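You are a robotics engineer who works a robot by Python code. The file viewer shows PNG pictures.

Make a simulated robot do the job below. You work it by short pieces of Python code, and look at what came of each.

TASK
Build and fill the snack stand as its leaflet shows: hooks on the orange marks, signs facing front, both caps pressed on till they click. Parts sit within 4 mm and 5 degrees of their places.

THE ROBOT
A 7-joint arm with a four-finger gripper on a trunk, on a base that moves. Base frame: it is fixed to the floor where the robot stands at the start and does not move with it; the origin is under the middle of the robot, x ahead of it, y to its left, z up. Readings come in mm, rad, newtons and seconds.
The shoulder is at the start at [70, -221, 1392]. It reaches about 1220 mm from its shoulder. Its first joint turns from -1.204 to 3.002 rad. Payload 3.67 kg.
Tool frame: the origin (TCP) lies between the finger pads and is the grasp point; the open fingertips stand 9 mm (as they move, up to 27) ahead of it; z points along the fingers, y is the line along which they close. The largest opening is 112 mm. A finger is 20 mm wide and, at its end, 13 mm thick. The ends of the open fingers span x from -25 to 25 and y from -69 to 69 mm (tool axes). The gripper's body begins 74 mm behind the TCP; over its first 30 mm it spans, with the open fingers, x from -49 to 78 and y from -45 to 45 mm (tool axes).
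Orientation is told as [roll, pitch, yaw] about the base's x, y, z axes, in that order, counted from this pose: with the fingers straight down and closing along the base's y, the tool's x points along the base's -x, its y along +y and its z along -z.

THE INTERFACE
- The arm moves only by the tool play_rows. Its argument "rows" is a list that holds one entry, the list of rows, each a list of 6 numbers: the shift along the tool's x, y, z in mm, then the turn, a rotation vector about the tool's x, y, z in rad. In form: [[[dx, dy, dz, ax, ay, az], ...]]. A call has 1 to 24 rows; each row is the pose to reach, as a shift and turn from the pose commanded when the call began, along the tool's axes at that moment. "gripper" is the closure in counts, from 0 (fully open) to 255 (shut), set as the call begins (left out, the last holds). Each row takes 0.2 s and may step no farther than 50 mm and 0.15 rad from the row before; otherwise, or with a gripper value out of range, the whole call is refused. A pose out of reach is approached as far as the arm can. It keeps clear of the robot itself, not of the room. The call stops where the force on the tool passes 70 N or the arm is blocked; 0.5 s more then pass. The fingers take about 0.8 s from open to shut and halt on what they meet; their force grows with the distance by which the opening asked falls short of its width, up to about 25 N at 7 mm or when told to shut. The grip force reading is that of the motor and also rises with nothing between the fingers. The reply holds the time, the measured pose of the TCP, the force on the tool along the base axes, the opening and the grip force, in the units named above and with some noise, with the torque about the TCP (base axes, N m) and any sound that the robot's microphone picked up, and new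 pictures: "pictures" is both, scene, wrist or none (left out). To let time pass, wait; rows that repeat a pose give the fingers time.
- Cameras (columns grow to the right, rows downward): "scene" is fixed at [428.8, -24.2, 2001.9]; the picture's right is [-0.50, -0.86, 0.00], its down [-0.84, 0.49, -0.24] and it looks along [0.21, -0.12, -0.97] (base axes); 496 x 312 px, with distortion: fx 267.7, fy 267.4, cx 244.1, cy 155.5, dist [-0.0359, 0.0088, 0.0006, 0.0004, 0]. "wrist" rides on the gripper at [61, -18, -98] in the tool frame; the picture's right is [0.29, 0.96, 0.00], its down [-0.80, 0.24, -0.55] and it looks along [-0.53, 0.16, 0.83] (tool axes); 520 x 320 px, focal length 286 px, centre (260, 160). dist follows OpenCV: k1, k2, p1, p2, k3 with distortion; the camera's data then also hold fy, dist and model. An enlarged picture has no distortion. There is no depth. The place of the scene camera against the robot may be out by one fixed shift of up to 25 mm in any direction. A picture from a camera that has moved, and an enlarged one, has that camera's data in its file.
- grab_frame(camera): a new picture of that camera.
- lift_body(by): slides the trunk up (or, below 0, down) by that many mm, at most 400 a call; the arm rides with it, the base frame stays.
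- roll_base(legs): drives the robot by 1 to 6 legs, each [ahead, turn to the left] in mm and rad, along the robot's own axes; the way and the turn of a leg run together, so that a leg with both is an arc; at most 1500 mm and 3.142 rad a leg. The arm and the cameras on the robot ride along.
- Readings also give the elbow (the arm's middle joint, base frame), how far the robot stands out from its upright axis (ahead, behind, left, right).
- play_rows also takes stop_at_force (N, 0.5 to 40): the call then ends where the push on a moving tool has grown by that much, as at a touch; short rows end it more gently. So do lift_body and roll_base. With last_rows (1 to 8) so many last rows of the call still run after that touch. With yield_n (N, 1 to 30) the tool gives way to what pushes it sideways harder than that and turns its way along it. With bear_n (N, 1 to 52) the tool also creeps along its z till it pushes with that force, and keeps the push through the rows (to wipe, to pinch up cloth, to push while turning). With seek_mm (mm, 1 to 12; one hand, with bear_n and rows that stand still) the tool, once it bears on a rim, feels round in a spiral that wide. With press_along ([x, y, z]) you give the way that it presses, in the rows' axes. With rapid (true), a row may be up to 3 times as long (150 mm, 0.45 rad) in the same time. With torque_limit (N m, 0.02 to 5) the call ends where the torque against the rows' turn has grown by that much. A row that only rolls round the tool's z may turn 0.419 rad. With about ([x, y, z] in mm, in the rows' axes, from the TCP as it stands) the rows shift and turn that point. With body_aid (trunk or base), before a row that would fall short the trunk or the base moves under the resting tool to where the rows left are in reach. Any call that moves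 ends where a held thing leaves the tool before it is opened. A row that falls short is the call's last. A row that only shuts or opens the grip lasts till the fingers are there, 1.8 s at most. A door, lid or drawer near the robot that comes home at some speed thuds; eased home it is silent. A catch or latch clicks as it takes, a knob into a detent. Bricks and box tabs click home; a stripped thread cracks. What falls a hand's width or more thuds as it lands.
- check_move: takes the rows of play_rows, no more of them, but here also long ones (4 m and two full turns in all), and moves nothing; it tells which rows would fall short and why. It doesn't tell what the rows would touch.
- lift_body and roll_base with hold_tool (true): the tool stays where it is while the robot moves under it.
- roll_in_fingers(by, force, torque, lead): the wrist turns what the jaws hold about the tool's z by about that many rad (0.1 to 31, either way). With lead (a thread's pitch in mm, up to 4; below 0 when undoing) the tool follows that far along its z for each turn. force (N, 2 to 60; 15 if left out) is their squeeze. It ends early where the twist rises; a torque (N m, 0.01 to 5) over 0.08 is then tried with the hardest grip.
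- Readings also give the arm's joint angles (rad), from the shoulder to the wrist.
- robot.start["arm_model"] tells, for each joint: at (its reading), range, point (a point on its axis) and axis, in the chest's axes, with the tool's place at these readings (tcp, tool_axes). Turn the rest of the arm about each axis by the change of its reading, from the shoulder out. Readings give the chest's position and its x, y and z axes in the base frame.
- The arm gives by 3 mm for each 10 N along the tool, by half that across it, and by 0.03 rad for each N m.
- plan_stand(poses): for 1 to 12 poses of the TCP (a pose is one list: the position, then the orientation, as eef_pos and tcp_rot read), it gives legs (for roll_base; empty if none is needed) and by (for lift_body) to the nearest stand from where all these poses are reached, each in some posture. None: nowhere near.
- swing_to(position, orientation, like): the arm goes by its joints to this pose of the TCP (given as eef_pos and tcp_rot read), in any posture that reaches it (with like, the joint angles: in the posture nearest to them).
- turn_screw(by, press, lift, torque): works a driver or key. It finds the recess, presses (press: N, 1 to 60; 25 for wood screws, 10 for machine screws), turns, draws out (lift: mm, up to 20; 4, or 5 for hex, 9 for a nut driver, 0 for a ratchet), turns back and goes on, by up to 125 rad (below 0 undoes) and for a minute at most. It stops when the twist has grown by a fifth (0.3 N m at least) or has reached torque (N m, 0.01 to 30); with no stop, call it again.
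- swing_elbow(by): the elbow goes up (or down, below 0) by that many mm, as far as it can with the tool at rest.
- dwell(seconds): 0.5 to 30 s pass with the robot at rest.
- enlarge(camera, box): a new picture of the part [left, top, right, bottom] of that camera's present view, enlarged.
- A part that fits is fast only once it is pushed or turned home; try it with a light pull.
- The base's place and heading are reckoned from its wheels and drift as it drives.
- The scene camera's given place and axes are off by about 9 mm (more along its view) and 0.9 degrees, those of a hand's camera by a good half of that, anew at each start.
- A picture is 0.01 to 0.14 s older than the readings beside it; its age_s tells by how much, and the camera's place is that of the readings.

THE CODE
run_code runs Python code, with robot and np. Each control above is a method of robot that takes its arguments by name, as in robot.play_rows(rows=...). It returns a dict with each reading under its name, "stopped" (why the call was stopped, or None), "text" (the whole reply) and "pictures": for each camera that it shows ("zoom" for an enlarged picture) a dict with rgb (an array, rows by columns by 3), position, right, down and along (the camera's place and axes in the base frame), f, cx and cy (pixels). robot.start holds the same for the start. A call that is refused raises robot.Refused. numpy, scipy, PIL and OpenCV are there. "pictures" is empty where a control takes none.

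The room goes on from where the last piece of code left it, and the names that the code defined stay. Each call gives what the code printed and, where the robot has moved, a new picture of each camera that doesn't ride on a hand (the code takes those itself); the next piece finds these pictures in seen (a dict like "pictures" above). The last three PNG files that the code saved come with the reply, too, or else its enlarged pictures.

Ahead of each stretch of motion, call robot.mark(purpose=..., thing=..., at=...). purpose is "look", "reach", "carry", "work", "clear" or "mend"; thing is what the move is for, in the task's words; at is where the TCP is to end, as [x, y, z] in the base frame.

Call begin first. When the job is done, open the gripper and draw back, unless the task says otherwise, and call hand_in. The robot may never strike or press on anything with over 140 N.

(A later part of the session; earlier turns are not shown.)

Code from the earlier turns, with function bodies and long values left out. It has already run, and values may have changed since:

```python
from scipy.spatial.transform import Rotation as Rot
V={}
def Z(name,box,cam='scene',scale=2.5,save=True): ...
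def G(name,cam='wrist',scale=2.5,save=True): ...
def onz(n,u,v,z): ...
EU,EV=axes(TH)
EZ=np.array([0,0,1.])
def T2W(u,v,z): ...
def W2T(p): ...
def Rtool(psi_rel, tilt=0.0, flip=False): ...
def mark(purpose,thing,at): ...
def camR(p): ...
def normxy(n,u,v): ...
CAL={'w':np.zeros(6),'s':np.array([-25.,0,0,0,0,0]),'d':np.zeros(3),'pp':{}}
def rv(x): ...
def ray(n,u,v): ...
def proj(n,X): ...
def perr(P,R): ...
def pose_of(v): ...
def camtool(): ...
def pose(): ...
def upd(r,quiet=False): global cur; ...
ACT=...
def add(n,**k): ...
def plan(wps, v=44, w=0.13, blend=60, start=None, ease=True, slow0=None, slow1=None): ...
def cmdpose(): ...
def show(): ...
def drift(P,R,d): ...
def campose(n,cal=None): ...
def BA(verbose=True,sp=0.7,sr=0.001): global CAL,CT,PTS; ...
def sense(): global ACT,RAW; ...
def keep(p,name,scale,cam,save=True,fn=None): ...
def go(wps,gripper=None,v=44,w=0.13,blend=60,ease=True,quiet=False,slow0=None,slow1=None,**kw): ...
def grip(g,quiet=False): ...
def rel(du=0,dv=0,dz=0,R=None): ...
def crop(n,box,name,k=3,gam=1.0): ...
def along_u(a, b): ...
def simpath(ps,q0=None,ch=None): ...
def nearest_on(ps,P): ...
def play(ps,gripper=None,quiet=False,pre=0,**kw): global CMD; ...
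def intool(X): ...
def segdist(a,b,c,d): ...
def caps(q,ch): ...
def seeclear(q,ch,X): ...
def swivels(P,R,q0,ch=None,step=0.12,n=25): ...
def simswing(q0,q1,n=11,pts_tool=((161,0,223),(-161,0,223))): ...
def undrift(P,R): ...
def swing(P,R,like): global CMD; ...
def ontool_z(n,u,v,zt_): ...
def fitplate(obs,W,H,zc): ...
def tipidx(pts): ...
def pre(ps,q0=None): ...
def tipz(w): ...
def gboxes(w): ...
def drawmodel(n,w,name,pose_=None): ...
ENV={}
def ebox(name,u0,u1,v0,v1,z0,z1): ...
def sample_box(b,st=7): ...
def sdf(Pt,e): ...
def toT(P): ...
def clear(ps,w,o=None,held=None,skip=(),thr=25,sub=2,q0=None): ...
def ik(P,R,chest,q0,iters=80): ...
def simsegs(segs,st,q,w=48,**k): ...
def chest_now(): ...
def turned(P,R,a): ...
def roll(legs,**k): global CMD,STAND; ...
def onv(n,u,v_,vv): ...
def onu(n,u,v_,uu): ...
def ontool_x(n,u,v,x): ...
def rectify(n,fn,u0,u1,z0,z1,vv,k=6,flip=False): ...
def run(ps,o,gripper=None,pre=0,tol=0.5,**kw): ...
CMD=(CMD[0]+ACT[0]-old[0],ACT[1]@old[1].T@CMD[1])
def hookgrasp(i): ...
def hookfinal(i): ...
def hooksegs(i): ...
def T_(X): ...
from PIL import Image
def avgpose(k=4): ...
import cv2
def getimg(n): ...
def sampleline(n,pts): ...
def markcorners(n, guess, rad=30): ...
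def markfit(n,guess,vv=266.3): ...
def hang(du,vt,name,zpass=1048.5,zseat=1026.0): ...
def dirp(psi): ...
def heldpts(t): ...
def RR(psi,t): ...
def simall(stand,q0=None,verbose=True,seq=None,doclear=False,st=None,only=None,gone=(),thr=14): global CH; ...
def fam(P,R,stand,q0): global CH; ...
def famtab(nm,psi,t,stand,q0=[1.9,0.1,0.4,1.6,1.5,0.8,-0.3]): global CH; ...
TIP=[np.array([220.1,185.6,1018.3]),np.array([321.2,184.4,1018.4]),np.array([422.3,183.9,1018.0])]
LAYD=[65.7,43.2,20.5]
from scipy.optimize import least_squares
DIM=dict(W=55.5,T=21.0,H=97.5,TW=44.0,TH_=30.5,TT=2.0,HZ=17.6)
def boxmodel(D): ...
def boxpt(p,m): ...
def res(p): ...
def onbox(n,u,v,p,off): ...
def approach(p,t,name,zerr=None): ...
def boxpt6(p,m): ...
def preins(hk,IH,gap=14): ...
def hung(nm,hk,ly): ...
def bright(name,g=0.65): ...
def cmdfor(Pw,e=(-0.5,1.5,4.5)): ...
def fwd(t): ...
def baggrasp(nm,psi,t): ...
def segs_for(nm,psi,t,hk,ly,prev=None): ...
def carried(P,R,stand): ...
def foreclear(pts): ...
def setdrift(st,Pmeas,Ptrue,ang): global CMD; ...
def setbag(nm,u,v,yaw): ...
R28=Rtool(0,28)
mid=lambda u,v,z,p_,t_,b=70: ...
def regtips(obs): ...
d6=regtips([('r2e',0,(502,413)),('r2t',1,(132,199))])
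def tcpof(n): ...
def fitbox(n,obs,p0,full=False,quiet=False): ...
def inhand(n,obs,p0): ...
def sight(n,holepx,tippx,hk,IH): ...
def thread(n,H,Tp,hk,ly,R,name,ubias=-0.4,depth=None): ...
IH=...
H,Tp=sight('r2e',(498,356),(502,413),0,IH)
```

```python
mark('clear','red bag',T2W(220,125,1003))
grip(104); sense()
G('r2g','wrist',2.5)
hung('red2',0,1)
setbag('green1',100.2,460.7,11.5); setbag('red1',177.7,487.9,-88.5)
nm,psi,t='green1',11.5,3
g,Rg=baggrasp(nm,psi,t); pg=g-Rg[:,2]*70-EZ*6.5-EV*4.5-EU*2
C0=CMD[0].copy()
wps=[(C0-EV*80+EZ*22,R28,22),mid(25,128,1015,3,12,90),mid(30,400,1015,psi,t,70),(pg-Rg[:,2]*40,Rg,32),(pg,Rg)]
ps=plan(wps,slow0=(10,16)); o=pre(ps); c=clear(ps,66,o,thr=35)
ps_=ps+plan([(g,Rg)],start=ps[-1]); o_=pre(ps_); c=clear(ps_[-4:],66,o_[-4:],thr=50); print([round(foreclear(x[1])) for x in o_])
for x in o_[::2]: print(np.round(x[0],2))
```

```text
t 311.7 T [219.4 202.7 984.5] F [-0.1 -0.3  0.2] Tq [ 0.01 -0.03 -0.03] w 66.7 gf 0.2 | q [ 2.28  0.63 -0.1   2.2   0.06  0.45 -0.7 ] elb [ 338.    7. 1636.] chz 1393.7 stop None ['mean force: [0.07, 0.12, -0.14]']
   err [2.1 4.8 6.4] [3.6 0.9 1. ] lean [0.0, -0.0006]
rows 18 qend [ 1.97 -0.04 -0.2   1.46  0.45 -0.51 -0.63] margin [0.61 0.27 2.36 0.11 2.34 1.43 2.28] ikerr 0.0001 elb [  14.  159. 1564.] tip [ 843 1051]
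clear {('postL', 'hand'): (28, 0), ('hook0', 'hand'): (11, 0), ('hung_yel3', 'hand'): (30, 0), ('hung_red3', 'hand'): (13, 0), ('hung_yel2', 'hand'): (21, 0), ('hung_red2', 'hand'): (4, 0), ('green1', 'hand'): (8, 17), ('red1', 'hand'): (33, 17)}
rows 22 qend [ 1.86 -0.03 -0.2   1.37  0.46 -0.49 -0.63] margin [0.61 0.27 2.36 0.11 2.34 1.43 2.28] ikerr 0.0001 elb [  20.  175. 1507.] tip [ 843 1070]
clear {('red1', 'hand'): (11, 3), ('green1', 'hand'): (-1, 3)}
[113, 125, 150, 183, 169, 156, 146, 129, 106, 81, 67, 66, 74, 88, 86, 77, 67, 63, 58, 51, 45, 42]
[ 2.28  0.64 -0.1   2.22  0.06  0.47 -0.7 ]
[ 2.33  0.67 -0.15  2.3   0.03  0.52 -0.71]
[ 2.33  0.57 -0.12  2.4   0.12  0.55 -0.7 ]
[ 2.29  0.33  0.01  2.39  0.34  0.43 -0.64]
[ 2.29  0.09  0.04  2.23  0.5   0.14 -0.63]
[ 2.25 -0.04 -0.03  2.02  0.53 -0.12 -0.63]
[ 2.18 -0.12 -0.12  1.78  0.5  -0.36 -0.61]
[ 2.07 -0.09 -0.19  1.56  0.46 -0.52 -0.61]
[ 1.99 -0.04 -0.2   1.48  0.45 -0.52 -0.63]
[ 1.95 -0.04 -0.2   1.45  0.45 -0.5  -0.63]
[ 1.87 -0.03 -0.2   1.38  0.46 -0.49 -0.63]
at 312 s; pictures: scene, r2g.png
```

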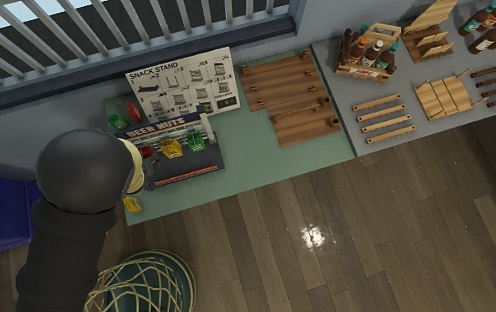

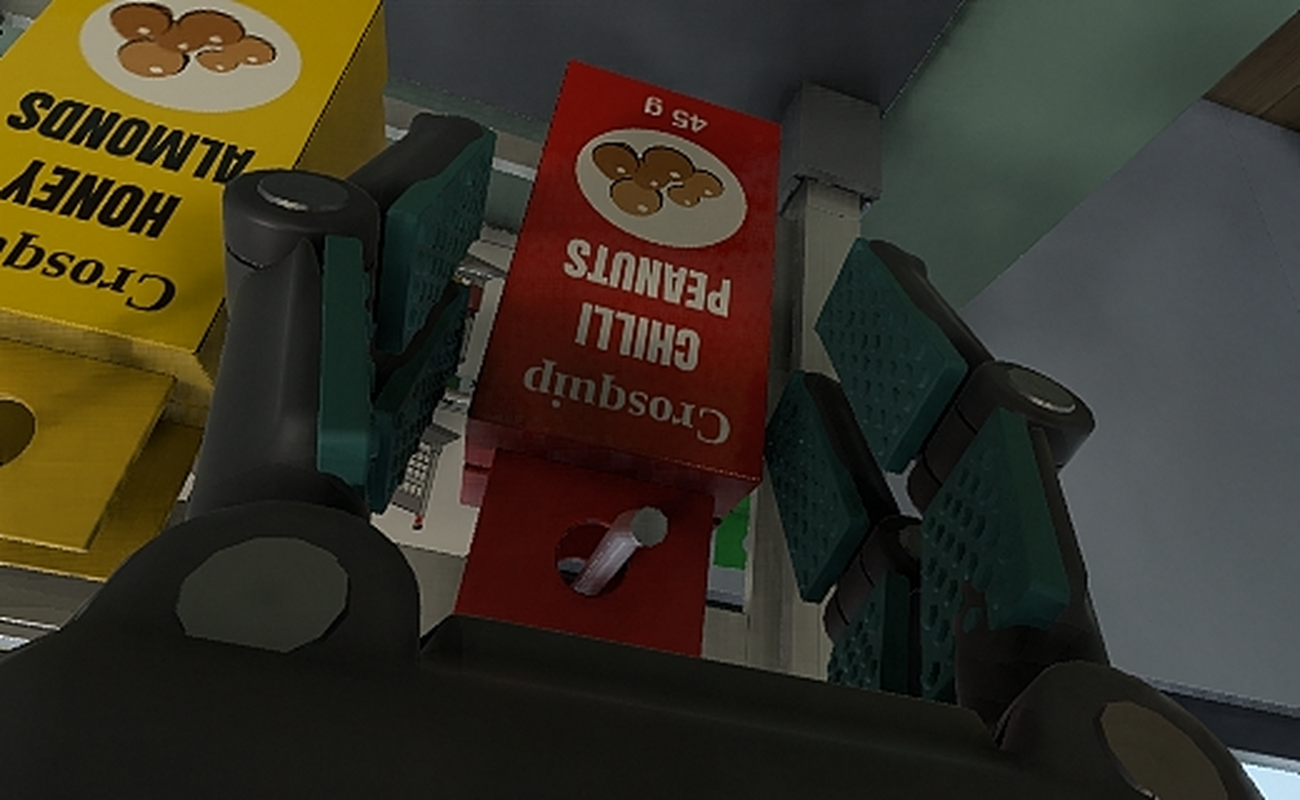

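```python
for px,x in [((413,250),25),((394,440),25),((392,472),25),((957,395),25),((1008,570),25),((1003,615),25),((885,520),5),((910,640),5),((862,560),-5),((800,650),-25),((850,455),5),((925,350),25),((455,222),25),((447,358),5)]:
    print(px,np.round(ontool_x('y3d',*px,x),1))
```

```text
(413, 250) [ 25.  -33.7 -29.9]
(394, 440) [ 25.  -26.4 -62. ]
(392, 472) [ 25.  -25.6 -65.4]
(957, 395) [ 25.   32.9 -30.4]
(1008, 570) [ 25.   25.3 -61.2]
(1003, 615) [ 25.   22.2 -66.8]
(885, 520) [  5.   32.6 -32.3]
(910, 640) [  5.   29.4 -52.6]
(862, 560) [ -5.   34.6 -29.8]
(800, 650) [-25.   33.  -31.2]
(850, 455) [  5.   30.9 -18.5]
(925, 350) [ 25.   32.5 -19.3]
(455, 222) [ 25.  -31.5 -19.2]
(447, 358) [  5.  -30.  -18.5]
at 312 s; pictures: none, as the robot has not moved
```

```python
mark('reach','green bag',g)
run(ps,o)
sense(); perr(pg,Rg)
G('g1a','wrist',2.5)
Z('g1z',[130,40,390,210],'wrist',2.5); bright('g1z')
```

```text
t 315.8 T [103.7 440.8 962.1] F [-0.6  0.5 -0.1] Tq [0.   0.02 0.04] w 66.7 gf 0.0 | q [ 1.99 -0.02 -0.17  1.47  0.37 -0.5  -0.59] elb [  25.  157. 1573.] chz 1393.8 stop None []
   err [ 1.4  4.8 10.2] [10.3  0.6 -1.7] lean [0.0001, -0.0005]
at 316 s; pictures: scene, g1a.png, g1z.png
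```

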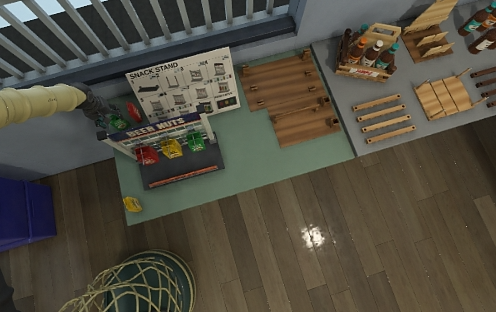

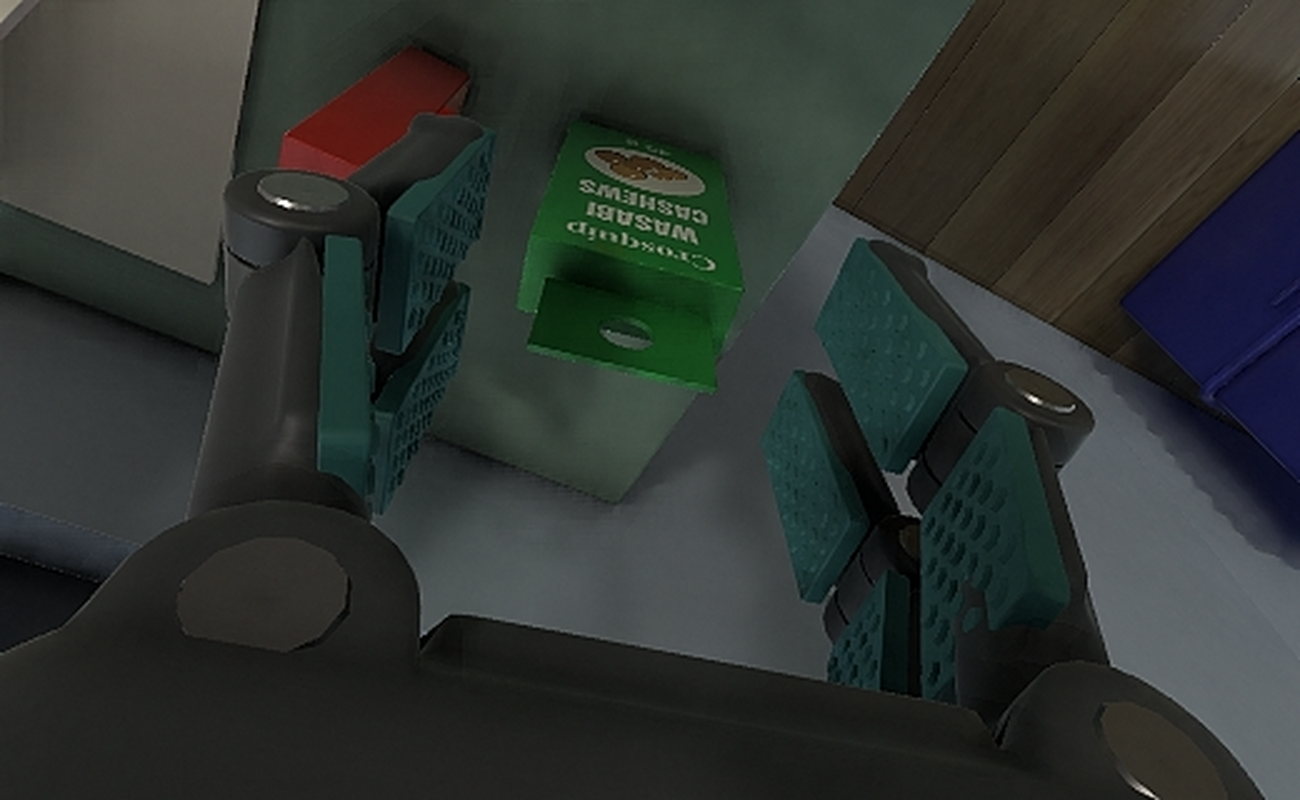

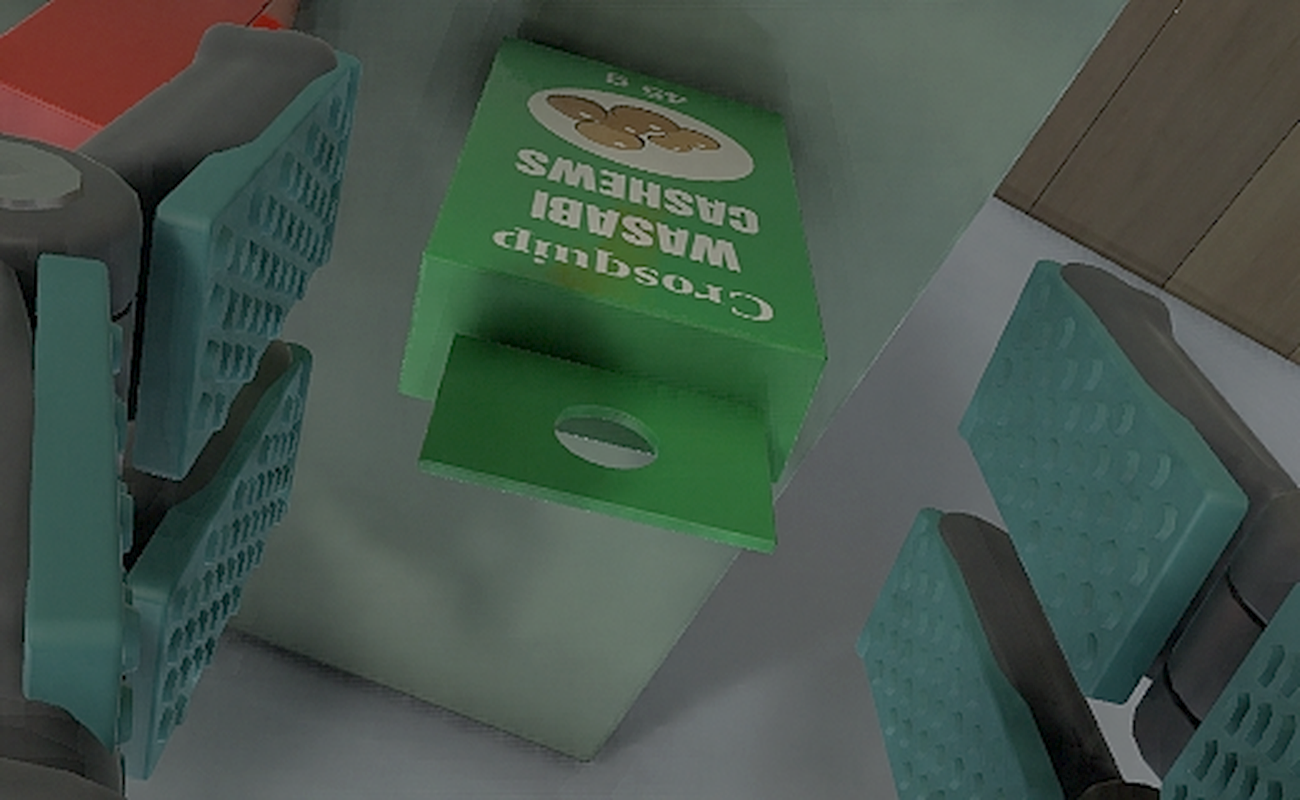

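```python
p=fitbox('g1z',dict(bR=(505,37),bL=(783,115),tR=(423,253),tL=(827,359),kR=(398,389),kL=(779,484),sR=(456,333),sL=(767,410),uR=(420,460),uL=(776,541),hole=(607,432)),[100,460,901.5,11.5])
gg=T2W(p[0],p[1],888.5)-dirp(p[3])*fwd(3); o_=pre(plan([(gg,Rtool(p[3],3))])); print([round(foreclear(x[1])) for x in o_])
p[2]=901.3
g,Rg=approach(p,3,'green bag',zerr=9.0)
G('g1b','wrist',2.5)
```

```text
g1z box [ 99.1 461.8 899.7  12.3] rms 1.7 | top rel TCP: right -0.0 ahead 21.5 up -62.4
rows 4 qend [ 1.86 -0.   -0.16  1.37  0.38 -0.48 -0.59] margin [1.   0.39 2.4  1.07 2.49 1.51 2.42] ikerr 0.0000 elb [  31.  175. 1509.] tip [ 494 1071]
[62, 52, 44, 42]
t 317.4 T [103.1 446.4 886.7] F [-0.2  0.  -0.2] Tq [-0.01  0.03  0.02] w 66.7 gf 0.1 | q [ 1.86  0.   -0.15  1.37  0.36 -0.46 -0.59] elb [  34.  177. 1509.] chz 1393.8 stop None []
   err [1.9 5.8 7.4] [7.2 1.2 0.7] lean [0.0003, -0.0005]
arrival: right 0.7 ahead 0.9 up -1.6
at 317 s; pictures: scene, g1b.png
```

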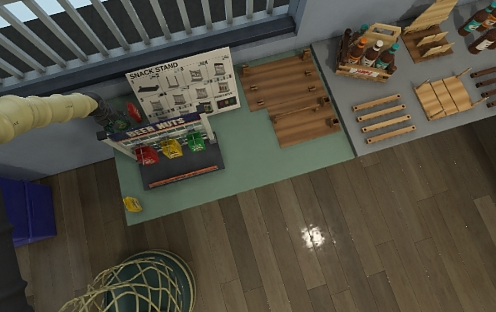

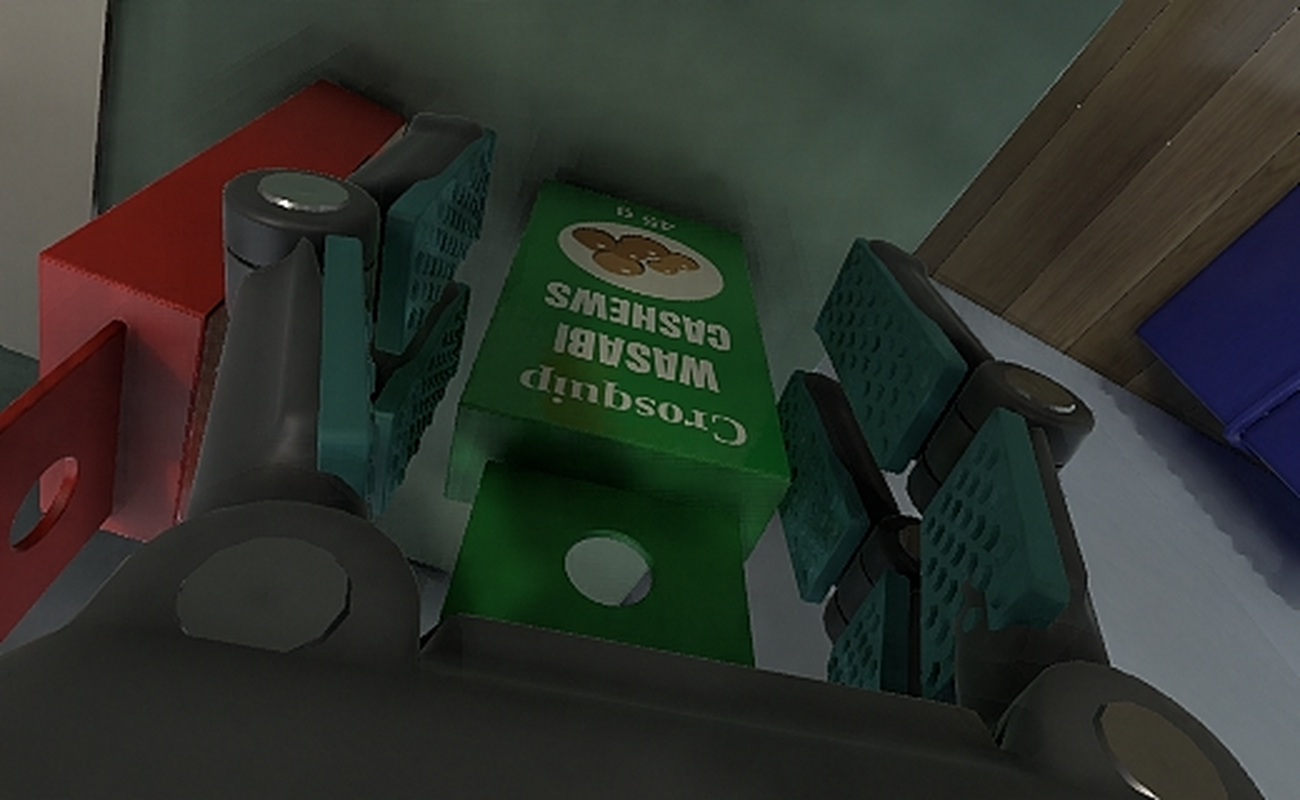

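```python
IH=inhand('g1b',dict(bR=(541,181),bL=(740,235),tR=(460,403),tL=(790,479),kR=(445,497),kL=(747,566),sR=(486,461),sL=(739,514),hole=(609,565)),p)
for px in ((40,254),(203,316),(323,80),(404,119)): print(T_(onz('g1b',*px,901 if px[1]>200 else 802)))
grip(139); sense()
G('g1c','wrist',2.5,save=False)
ENV.pop('green1'); ENV.pop('green1.')
R3=Rtool(0,3)
P0=CMD[0].copy()
pin=cmdfor(preins(2,IH,gap=11)+EZ*2,(2.0,5,7))
wps=[(P0+EZ*45-dirp(12)*5-EU*5,Rg,25),mid(35,375,965,6,3,55),mid(30,135,1020,0,3,85),mid(300,132,995,0,3,60),(pin-EV*18,R3,16),(pin,R3)]
ps=plan(wps,slow0=(10,15),v=46); o=pre(ps); c=clear(ps,55,o,held=heldpts(3),thr=35); print([round(foreclear(x[1])) for x in o])
```

```text
g1b box [100.  462.7 899.6  12.6] rms 2.0 | top rel TCP: right 0.5 ahead 16.6 up 12.9
[186.5 460.5 901. ]
[166.1 459.8 901. ]
[186.6 461.1 802. ]
[166.5 460.5 802. ]
t 318.2 T [101.3 446.9 887.2] F [-1.2 -1.3  0.8] Tq [ 0.02  0.   -0.02] w 55.4 gf 11.9 | q [ 1.86  0.   -0.15  1.37  0.36 -0.46 -0.59] elb [  29.  176. 1512.] chz 1394.9 stop None ['mean force: [-0.21, -0.24, 0.8]']
   err [0.  6.3 7.9] [7.1 2.2 0.7] lean [0.0001, -0.0003]
rows 20 qend [ 2.29  0.55 -0.44  1.9   0.16 -0.23 -0.85] margin [0.65 0.31 2.12 0.24 2.38 1.54 2.15] ikerr 0.0000 elb [ 315.   15. 1656.] tip [ 942 1068]
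clear {('table', 'held'): (6, 0), ('red1', 'hand'): (19, 0), ('hook0', 'hand'): (27, 12), ('hook0', 'held'): (25, 14), ('hook1', 'hand'): (28, 14), ('hook1', 'held'): (25, 15), ('hook2', 'hand'): (14, 19), ('hook2', 'held'): (15, 19)}
[43, 47, 53, 59, 62, 54, 53, 60, 79, 95, 93, 86, 85, 93, 102, 100, 98, 96, 81, 69]
at 318 s; pictures: scene
```

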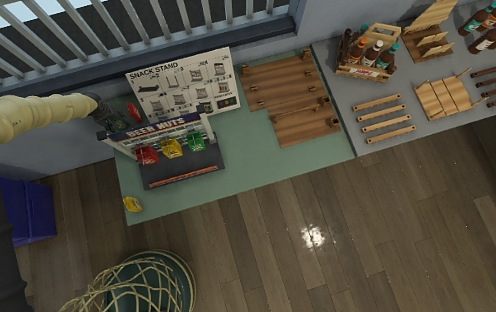

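```python
setbag('red1',175.6,488.1,-88.3)
mark('carry','green bag',T2W(TIP[2][0],TIP[2][1]+LAYD[2]-17,985))
run(ps,o)
sense(); print(T_(ACT[0]),T_(preins(2,IH,11)))
G('g1d','wrist',2.5)
Z('g1e',[170,170,310,270],'wrist',2); bright('g1e',0.8)
```

```text
t 322.8 T [423.4 154.4 987.8] F [ 0.5  0.2 -1.2] Tq [0.   0.06 0.  ] w 55.4 gf 12.1 | q [ 2.3   0.55 -0.44  1.88  0.16 -0.25 -0.86] elb [ 315.   11. 1655.] chz 1393.6 stop None []
   err [3.4 3.1 5.6] [5.  3.1 1.9] lean [-0.0001, -0.0008]
[423.4 154.4 987.8] [422.  156.3 987.2]
at 323 s; pictures: scene, g1d.png, g1e.png
```

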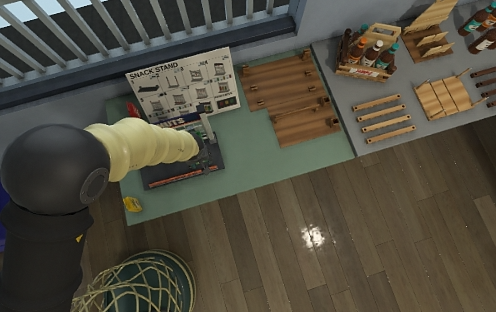

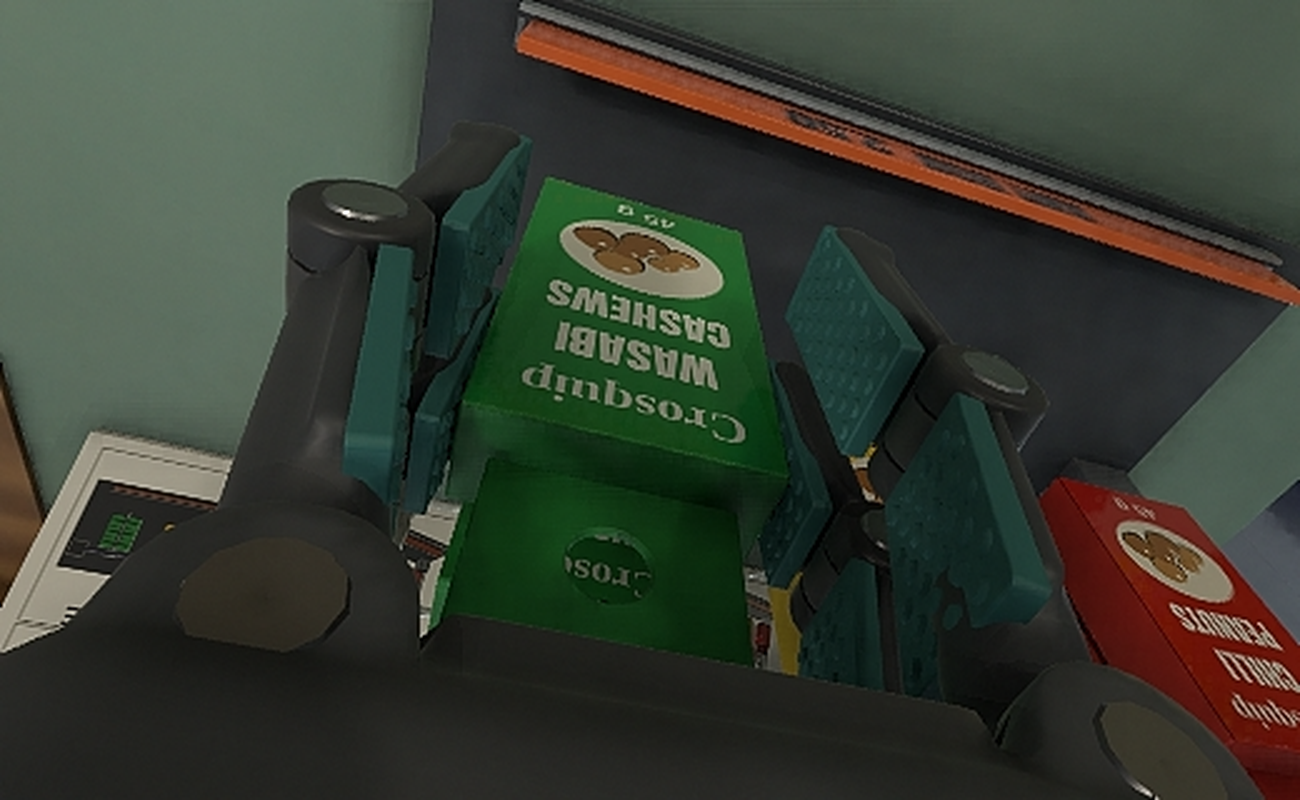

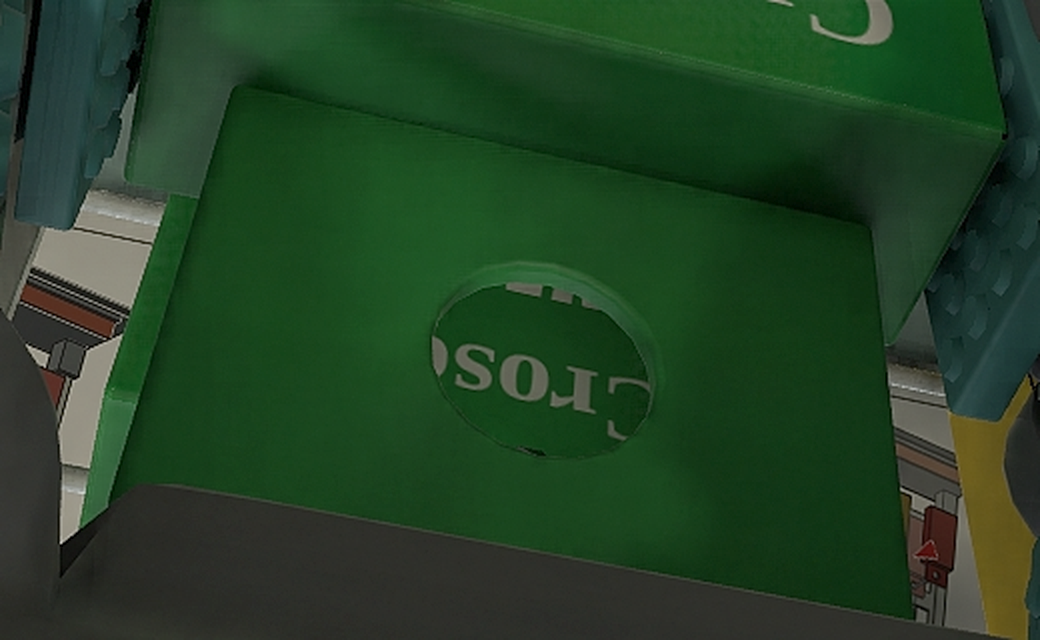

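```python
Z('g1s',[185,0,265,50],'wrist',2); bright('g1s')
IH=inhand('g1d',dict(bR=(546,177),bL=(740,231),tR=(463,402),tL=(789,477),kR=(446,497),kL=(747,566),sR=(488,458),sL=(738,512),hole=(609,562)),[423,171,1000,0])
H,Tp=sight('g1e',(541,370),(531,484),2,IH)
pr=fitbox('g1d',dict(bR=(1057,477),bL=(1180,507),tR=(1228,745)),[220,229,994,0])
```

```text
g1d box [ 423.7  170.8 1000.4   -0.1] rms 2.3 | top rel TCP: right 0.3 ahead 16.4 up 12.6
tcp [423.4 154.4 987.8] hole [ 424.   170.8 1017.8] tip [ 421.4  183.9 1015.9] nominal [ 422.3  183.9 1018. ] tip-hole [-2.6 13.1 -2. ]
g1d box [222.  229.1 993.1  -0.1] rms 1.4 | top rel TCP: right -201.5 ahead 74.5 up 5.3
at 323 s; pictures: g1s.png
```

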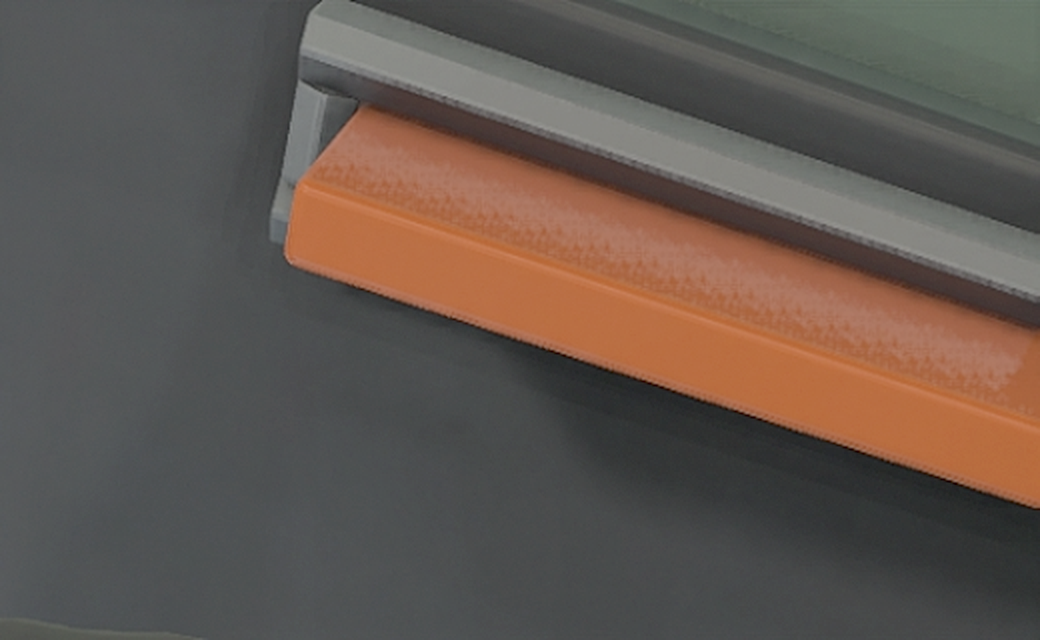

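```python
for z in (848,846.5): print(T_(onz('g1s',296,181,z)),'was',T_(onz('sR',280,186,848)))
for vv in (182,183.9,185.5): print(T_(onv('g1e',531,484,vv)))
```

```text
[470.4 139.  848. ] was [470.  138.9 848. ]
[470.6 139.3 846.5] was [470.  138.9 848. ]
[ 421.8  182.  1017.3]
[ 421.4  183.9 1015.9]
[ 421.1  185.5 1014.7]
at 323 s; pictures: none, as the robot has not moved
```

```python
Tp=np.array([421.7,184.0,1016.2])
r=thread('g1e',H,Tp,2,2,R3,'green bag',depth=20.5,ubias=-0.5)
G('g1f','wrist',2.5)
```

```text
t 324.7 T [420.  190.9 980.1] F [ 1.  -0.8  0.3] Tq [-0.04 -0.   -0.03] w 55.4 gf 12.1 | q [ 2.24  0.53 -0.4   1.81  0.17 -0.29 -0.83] elb [ 301.   36. 1644.] chz 1393.5 stop None []
   err [2.5 5.9 5.4] [3.4 3.1 2.1] lean [0.0, -0.0008]
rows 8 hole now [ 420.6  207.3 1010.1] aim [ 421.7  204.5 1010.4]
at 325 s; pictures: scene, g1f.png
```

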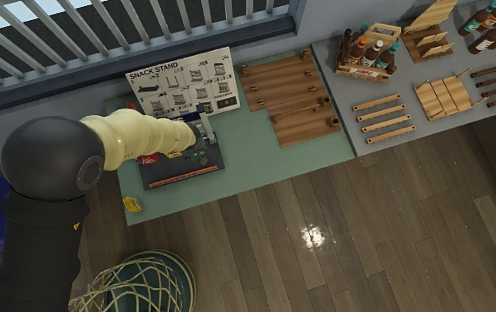

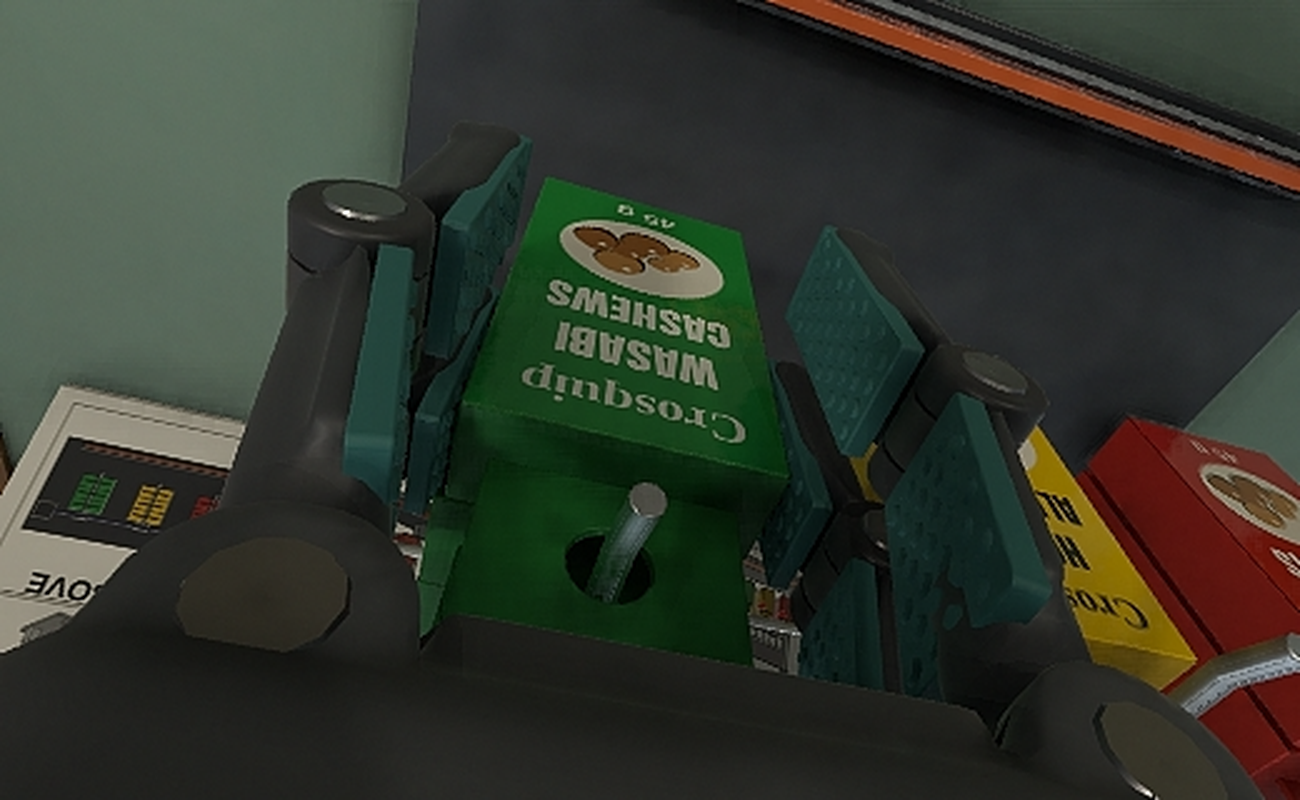

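```python
Z('g1t',[470,235,520,285],'wrist',1.5)
Z('g1u',[220,180,290,250],'wrist',1.5); bright('g1u',0.7)
```

```text
at 325 s; pictures: g1t.png, g1u.png
```

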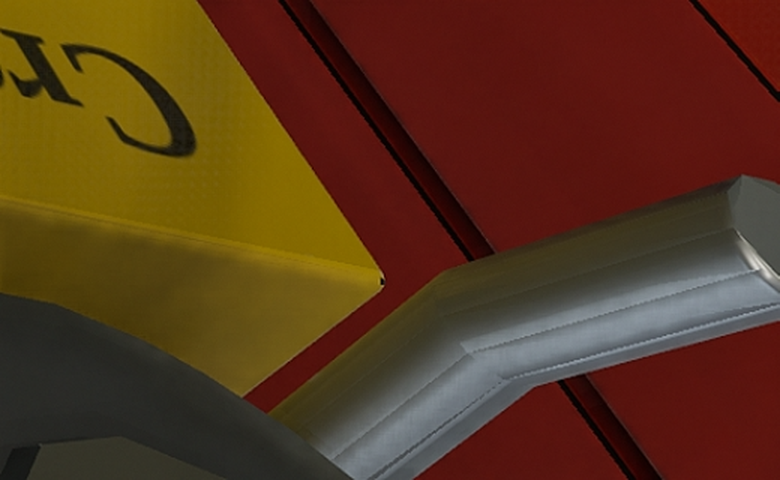

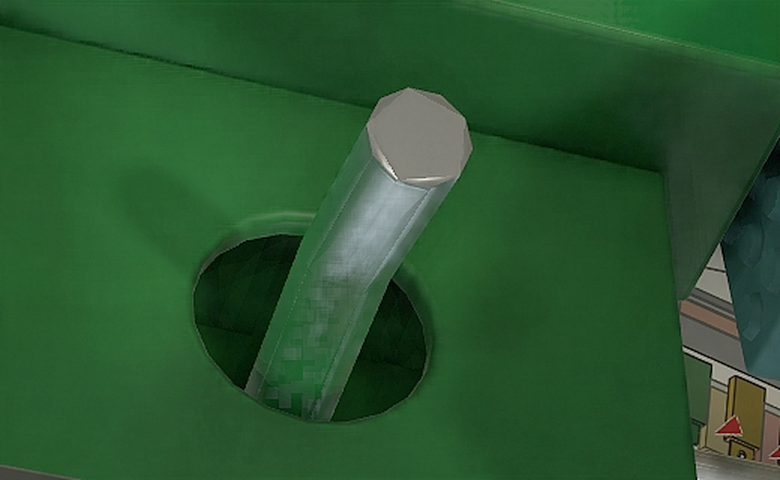

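```python
d=regtips([('g1u',2,(419,137)),('g1t',1,(772,238))])
A=W2T(tcpof('g1u')); print(A,'tab depth behind tip',A[1]+IH['ahead']-(TIP[2][1]+d[1]))
print('tip2 from z',T_(onz('g1u',419,137,A[2]+12.6+16.7+7.0)))
fitbox('g1f',dict(bR=(1130,416),tR=(1296,640)) ,[220,229,994,0],quiet=True)
print(T_(onz('g1f',838,0,848)),T_(onz('g1f',1298,196,848)),T_(onz('g1f',768,0,848)))
```

```text
tips are at nominal + [-1.8  2.5 -2. ] res [-0.3  1.1  0.3 -1.4]
[419.98 190.93 980.1 ] tab depth behind tip 20.985202778040872
tip2 from z [ 420.6  185.8 1016.4]
[379.8 138.7 848. ] [209.  147.8 848. ] [399.  144.4 848. ]
at 325 s; pictures: none, as the robot has not moved
```

```python
mark('clear','green bag',T2W(421,125,1000))
grip(104); sense()
G('g1g','wrist',2.5)
hung('green1',2,2)
setbag('yel1',91.3,79,-76.8)
nm,psi,t='yel1',-76.8,14
g,Rg=baggrasp(nm,psi,t); pg=g-Rg[:,2]*70-EZ*6.5-EV*4.5-EU*2
C0=CMD[0].copy()
wps=[(C0-EV*72+EZ*18,R3,22),mid(200,95,1015,-45,10,80),(pg-Rg[:,2]*55,Rg,40),(pg,Rg)]
ps=plan(wps,slow0=(10,16)); o=pre(ps); c=clear(ps,66,o,thr=35)
ps_=ps+plan([(g,Rg)],start=ps[-1]); o_=pre(ps_)
```

```text
t 325.4 T [420.  190.8 979.7] F [-0.  -0.3  0. ] Tq [-0.05  0.04  0.  ] w 65.7 gf 0.1 | q [ 2.24  0.53 -0.4   1.81  0.17 -0.29 -0.83] elb [ 300.   33. 1643.] chz 1393.5 stop None ['mean force: [0.04, 0.1, 0.14]']
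   err [2.6 5.8 5. ] [3.7 3.9 2.1] lean [0.0001, -0.0007]
rows 17 qend [2.1  0.24 0.2  2.36 1.04 0.61 0.25] margin [0.6  0.62 2.09 0.1  1.75 1.39 2.15] ikerr 0.0001 elb [ 144.  122. 1619.] tip [940 778]
clear {('panel', 'hand'): (32, 0), ('hook2', 'hand'): (9, 1), ('grid', 'hand'): (32, 0), ('header', 'hand'): (33, 0), ('hung_green3', 'hand'): (28, 0), ('hung_yel3', 'hand'): (34, 0), ('hung_yel2', 'hand'): (18, 0), ('hung_green2', 'hand'): (6, 0), ('hung_green1', 'hand'): (2, 0), ('yel1', 'hand'): (12, 16)}
rows 21 qend [1.97 0.28 0.18 2.27 0.94 0.63 0.28] margin [0.6  0.62 2.09 0.1  1.75 1.37 2.15] ikerr 0.0001 elb [ 164.  143. 1555.] tip [940 801]
at 325 s; pictures: scene, g1g.png
```

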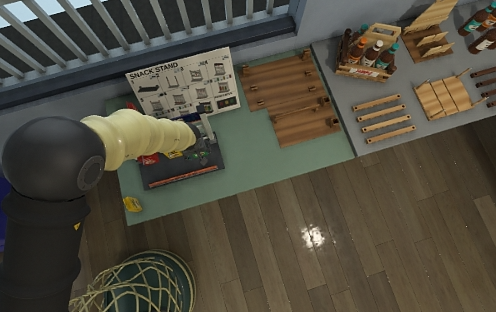

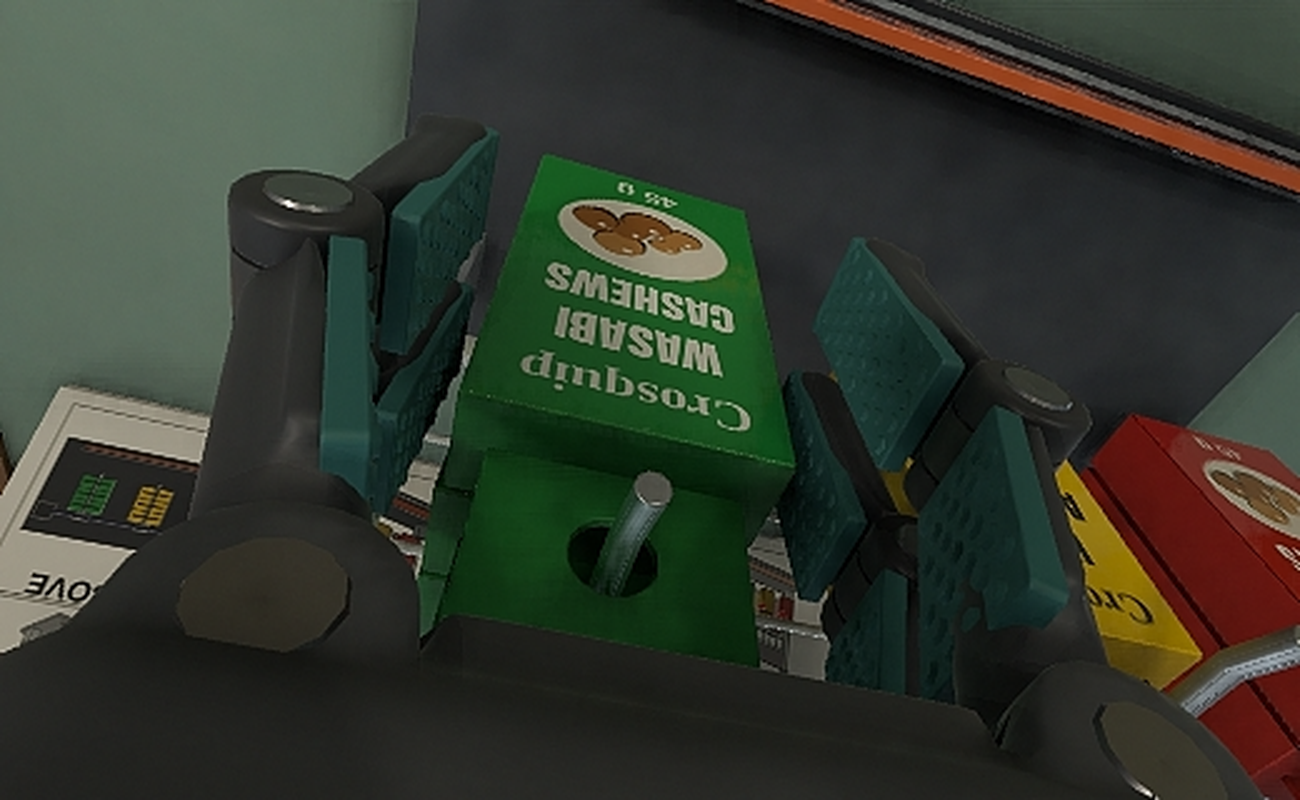

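```python
G('g1h','wrist',2.5,save=False)
Z('g1i',[130,40,390,250],'wrist',2.5); bright('g1i')
o1=dict(bR=(544,154),bL=(745,210),tR=(461,393),tL=(794,466),kR=(440,486),kL=(750,556),sR=(487,449),sL=(743,502),hole=(613,553))
fitbox('g1g',o1,[420,205,993,0],full=True)
fitbox('g1f',dict(bR=(546,177),bL=(740,231),tR=(463,402),tL=(789,477),kR=(446,497),kL=(747,566),sR=(488,458),sL=(738,512),hole=(609,562)),[420,205,993,0],full=True)
```

```text
g1g box [420.9 204.4 992.9   0.2  -2.4  -0.3] rms 2.5 | top rel TCP: right 0.9 ahead 13.6 up 13.2
g1f box [420.3 207.8 992.3   0.3  -0.6   0.3] rms 2.1 | top rel TCP: right 0.4 ahead 16.8 up 12.2
at 325 s; pictures: g1i.png
```

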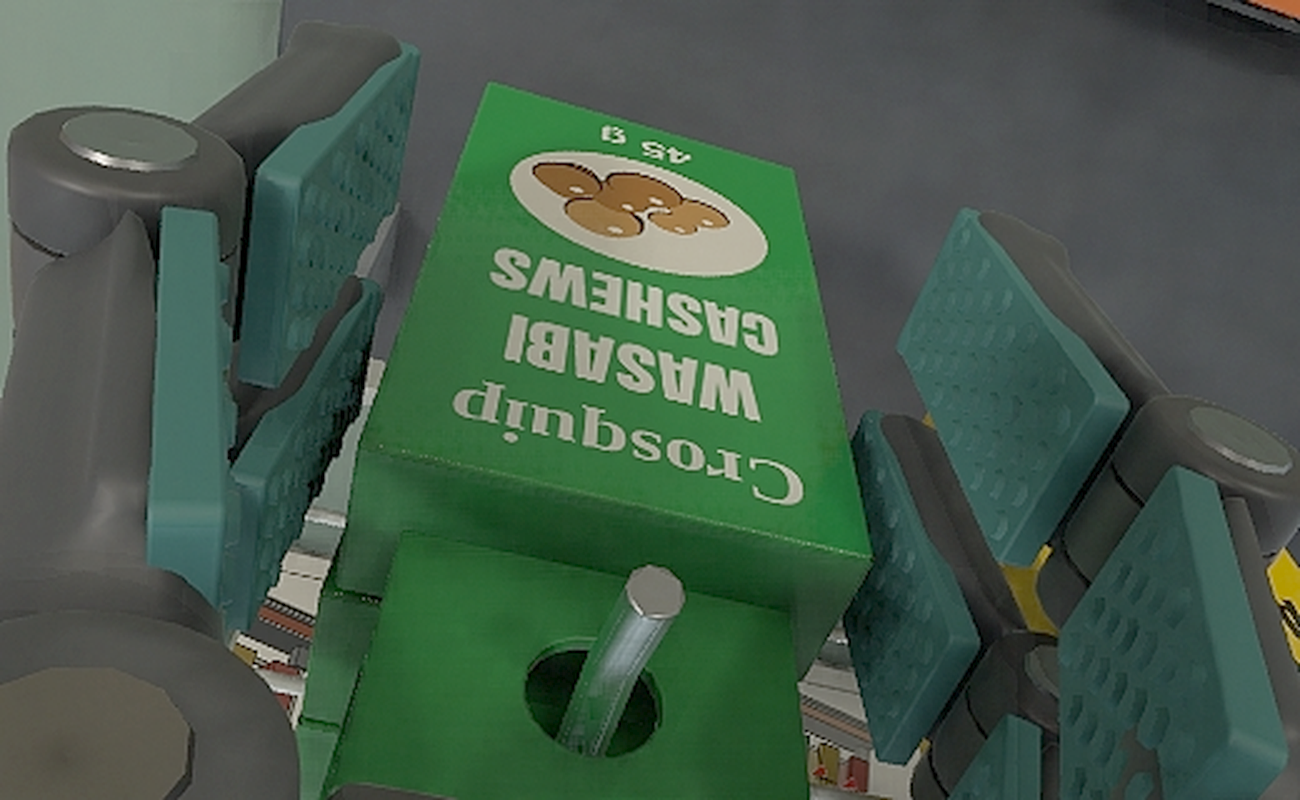

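```python
Z('g1j',[155,145,215,260],'wrist',2.5); bright('g1j',0.6)
Z('g1t2',[470,235,520,285],'wrist',1.5,save=False)
Z('g1u2',[220,180,290,250],'wrist',1.5); bright('g1u2',0.7)
Image.fromarray(cv2.resize(V['g1t2']['rgb'],None,fx=1.5,fy=1.5,interpolation=cv2.INTER_CUBIC)).save('g1t2.png')
```

```text
at 325 s; pictures: g1j.png, g1u2.png, g1t2.png
```

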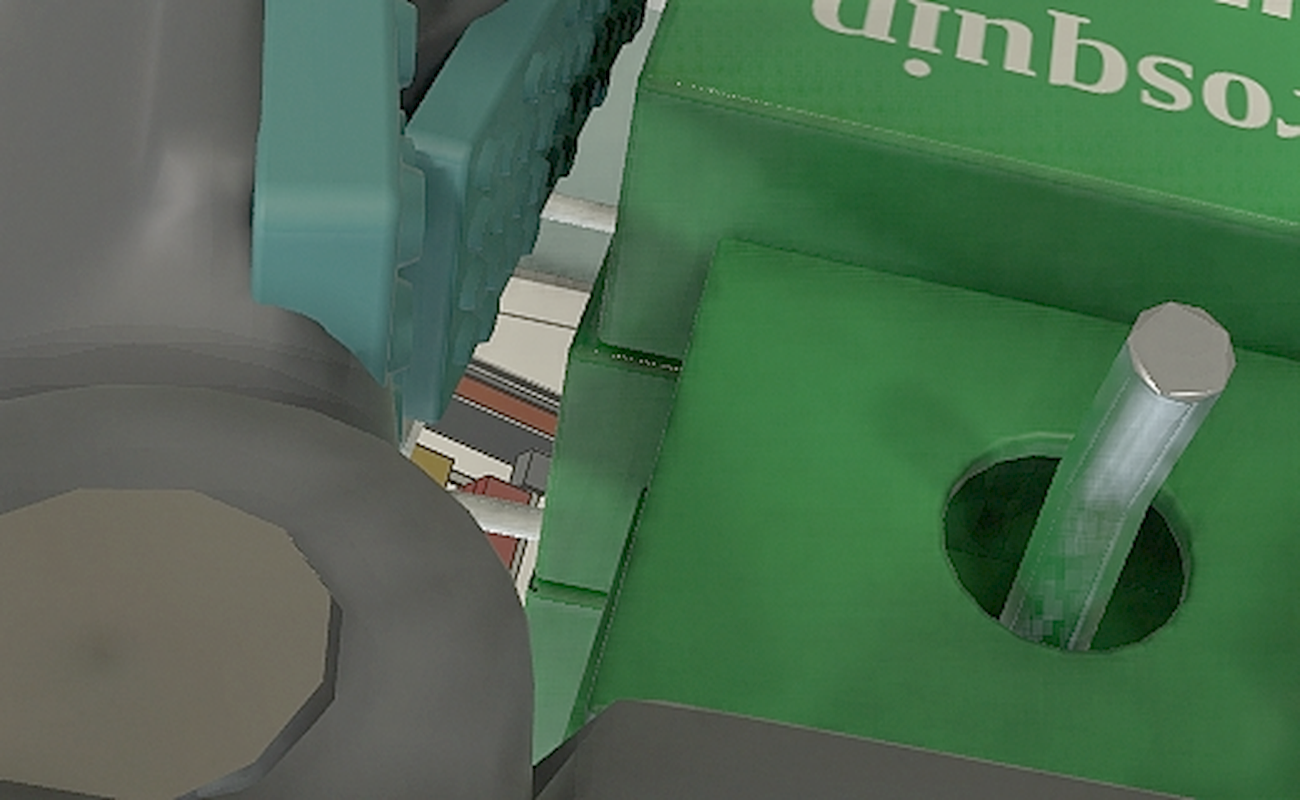

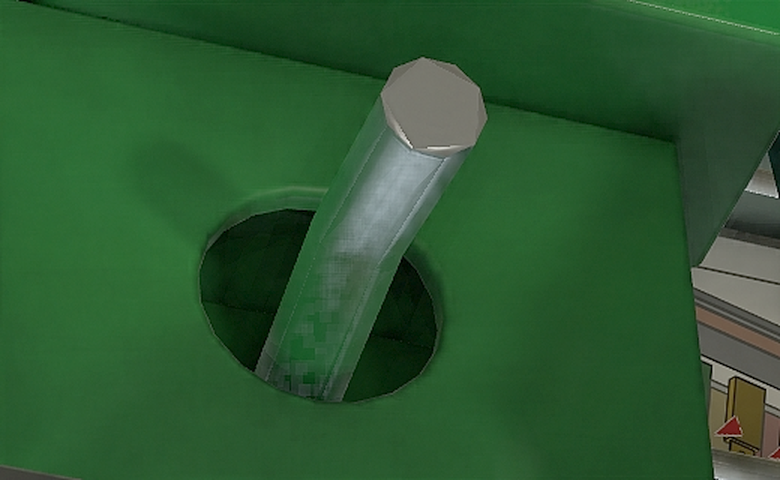

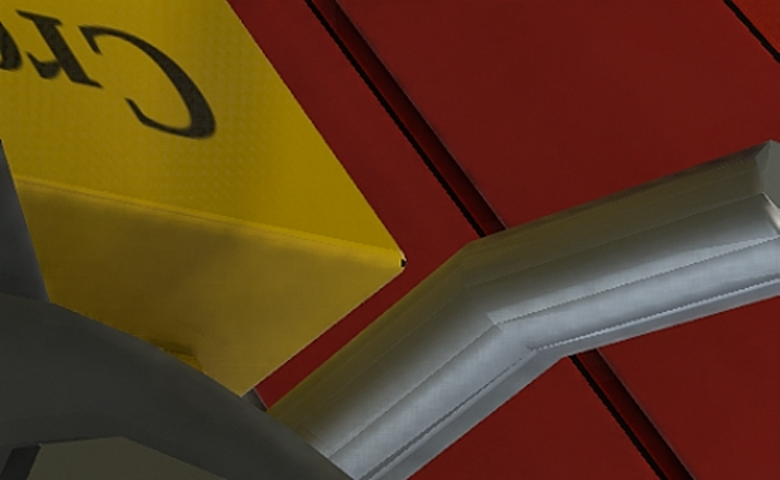

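```python
d=regtips([('g1u2',2,(435,105)),('g1t2',1,(800,203))])
tip=TIP[2]+d
zt=tip[2]-3.3+2.5-7.1-16.7
print('tip',tip,'box top z',zt)
for k,px in dict(b3F=(642,80),b3K=(599,342),b2F=(572,347),b2K=(533,580),b1F=(528,592)).items():
    X=W2T(onz('g1j',*px,zt)); print(k,np.round(X-tip,1))
fitbox('g1i',dict(bR=(490,82),bL=(794,168),tR=(362,445),tL=(873,558),kR=(331,586),kL=(801,680),sR=(402,531),sL=(791,610),hole=(594,697)),[420,205,993,0],full=True)
```

```text
tips are at nominal + [-2.   0.7 -2.9] res [-0.3  1.4  0.4 -1.7]
tip [ 420.34  184.58 1015.13] box top z 990.5318081691066
b3F [ 28.3  11.2 -24.6]
b3K [ 28.3  32.2 -24.6]
b2F [ 29.8  33.1 -24.6]
b2K [ 30.   56.1 -24.6]
b1F [ 30.2  57.5 -24.6]
g1i box [420.8 204.5 992.5   0.3  -2.6  -0.4] rms 2.9 | top rel TCP: right 0.8 ahead 13.7 up 12.7
at 325 s; pictures: none, as the robot has not moved
```

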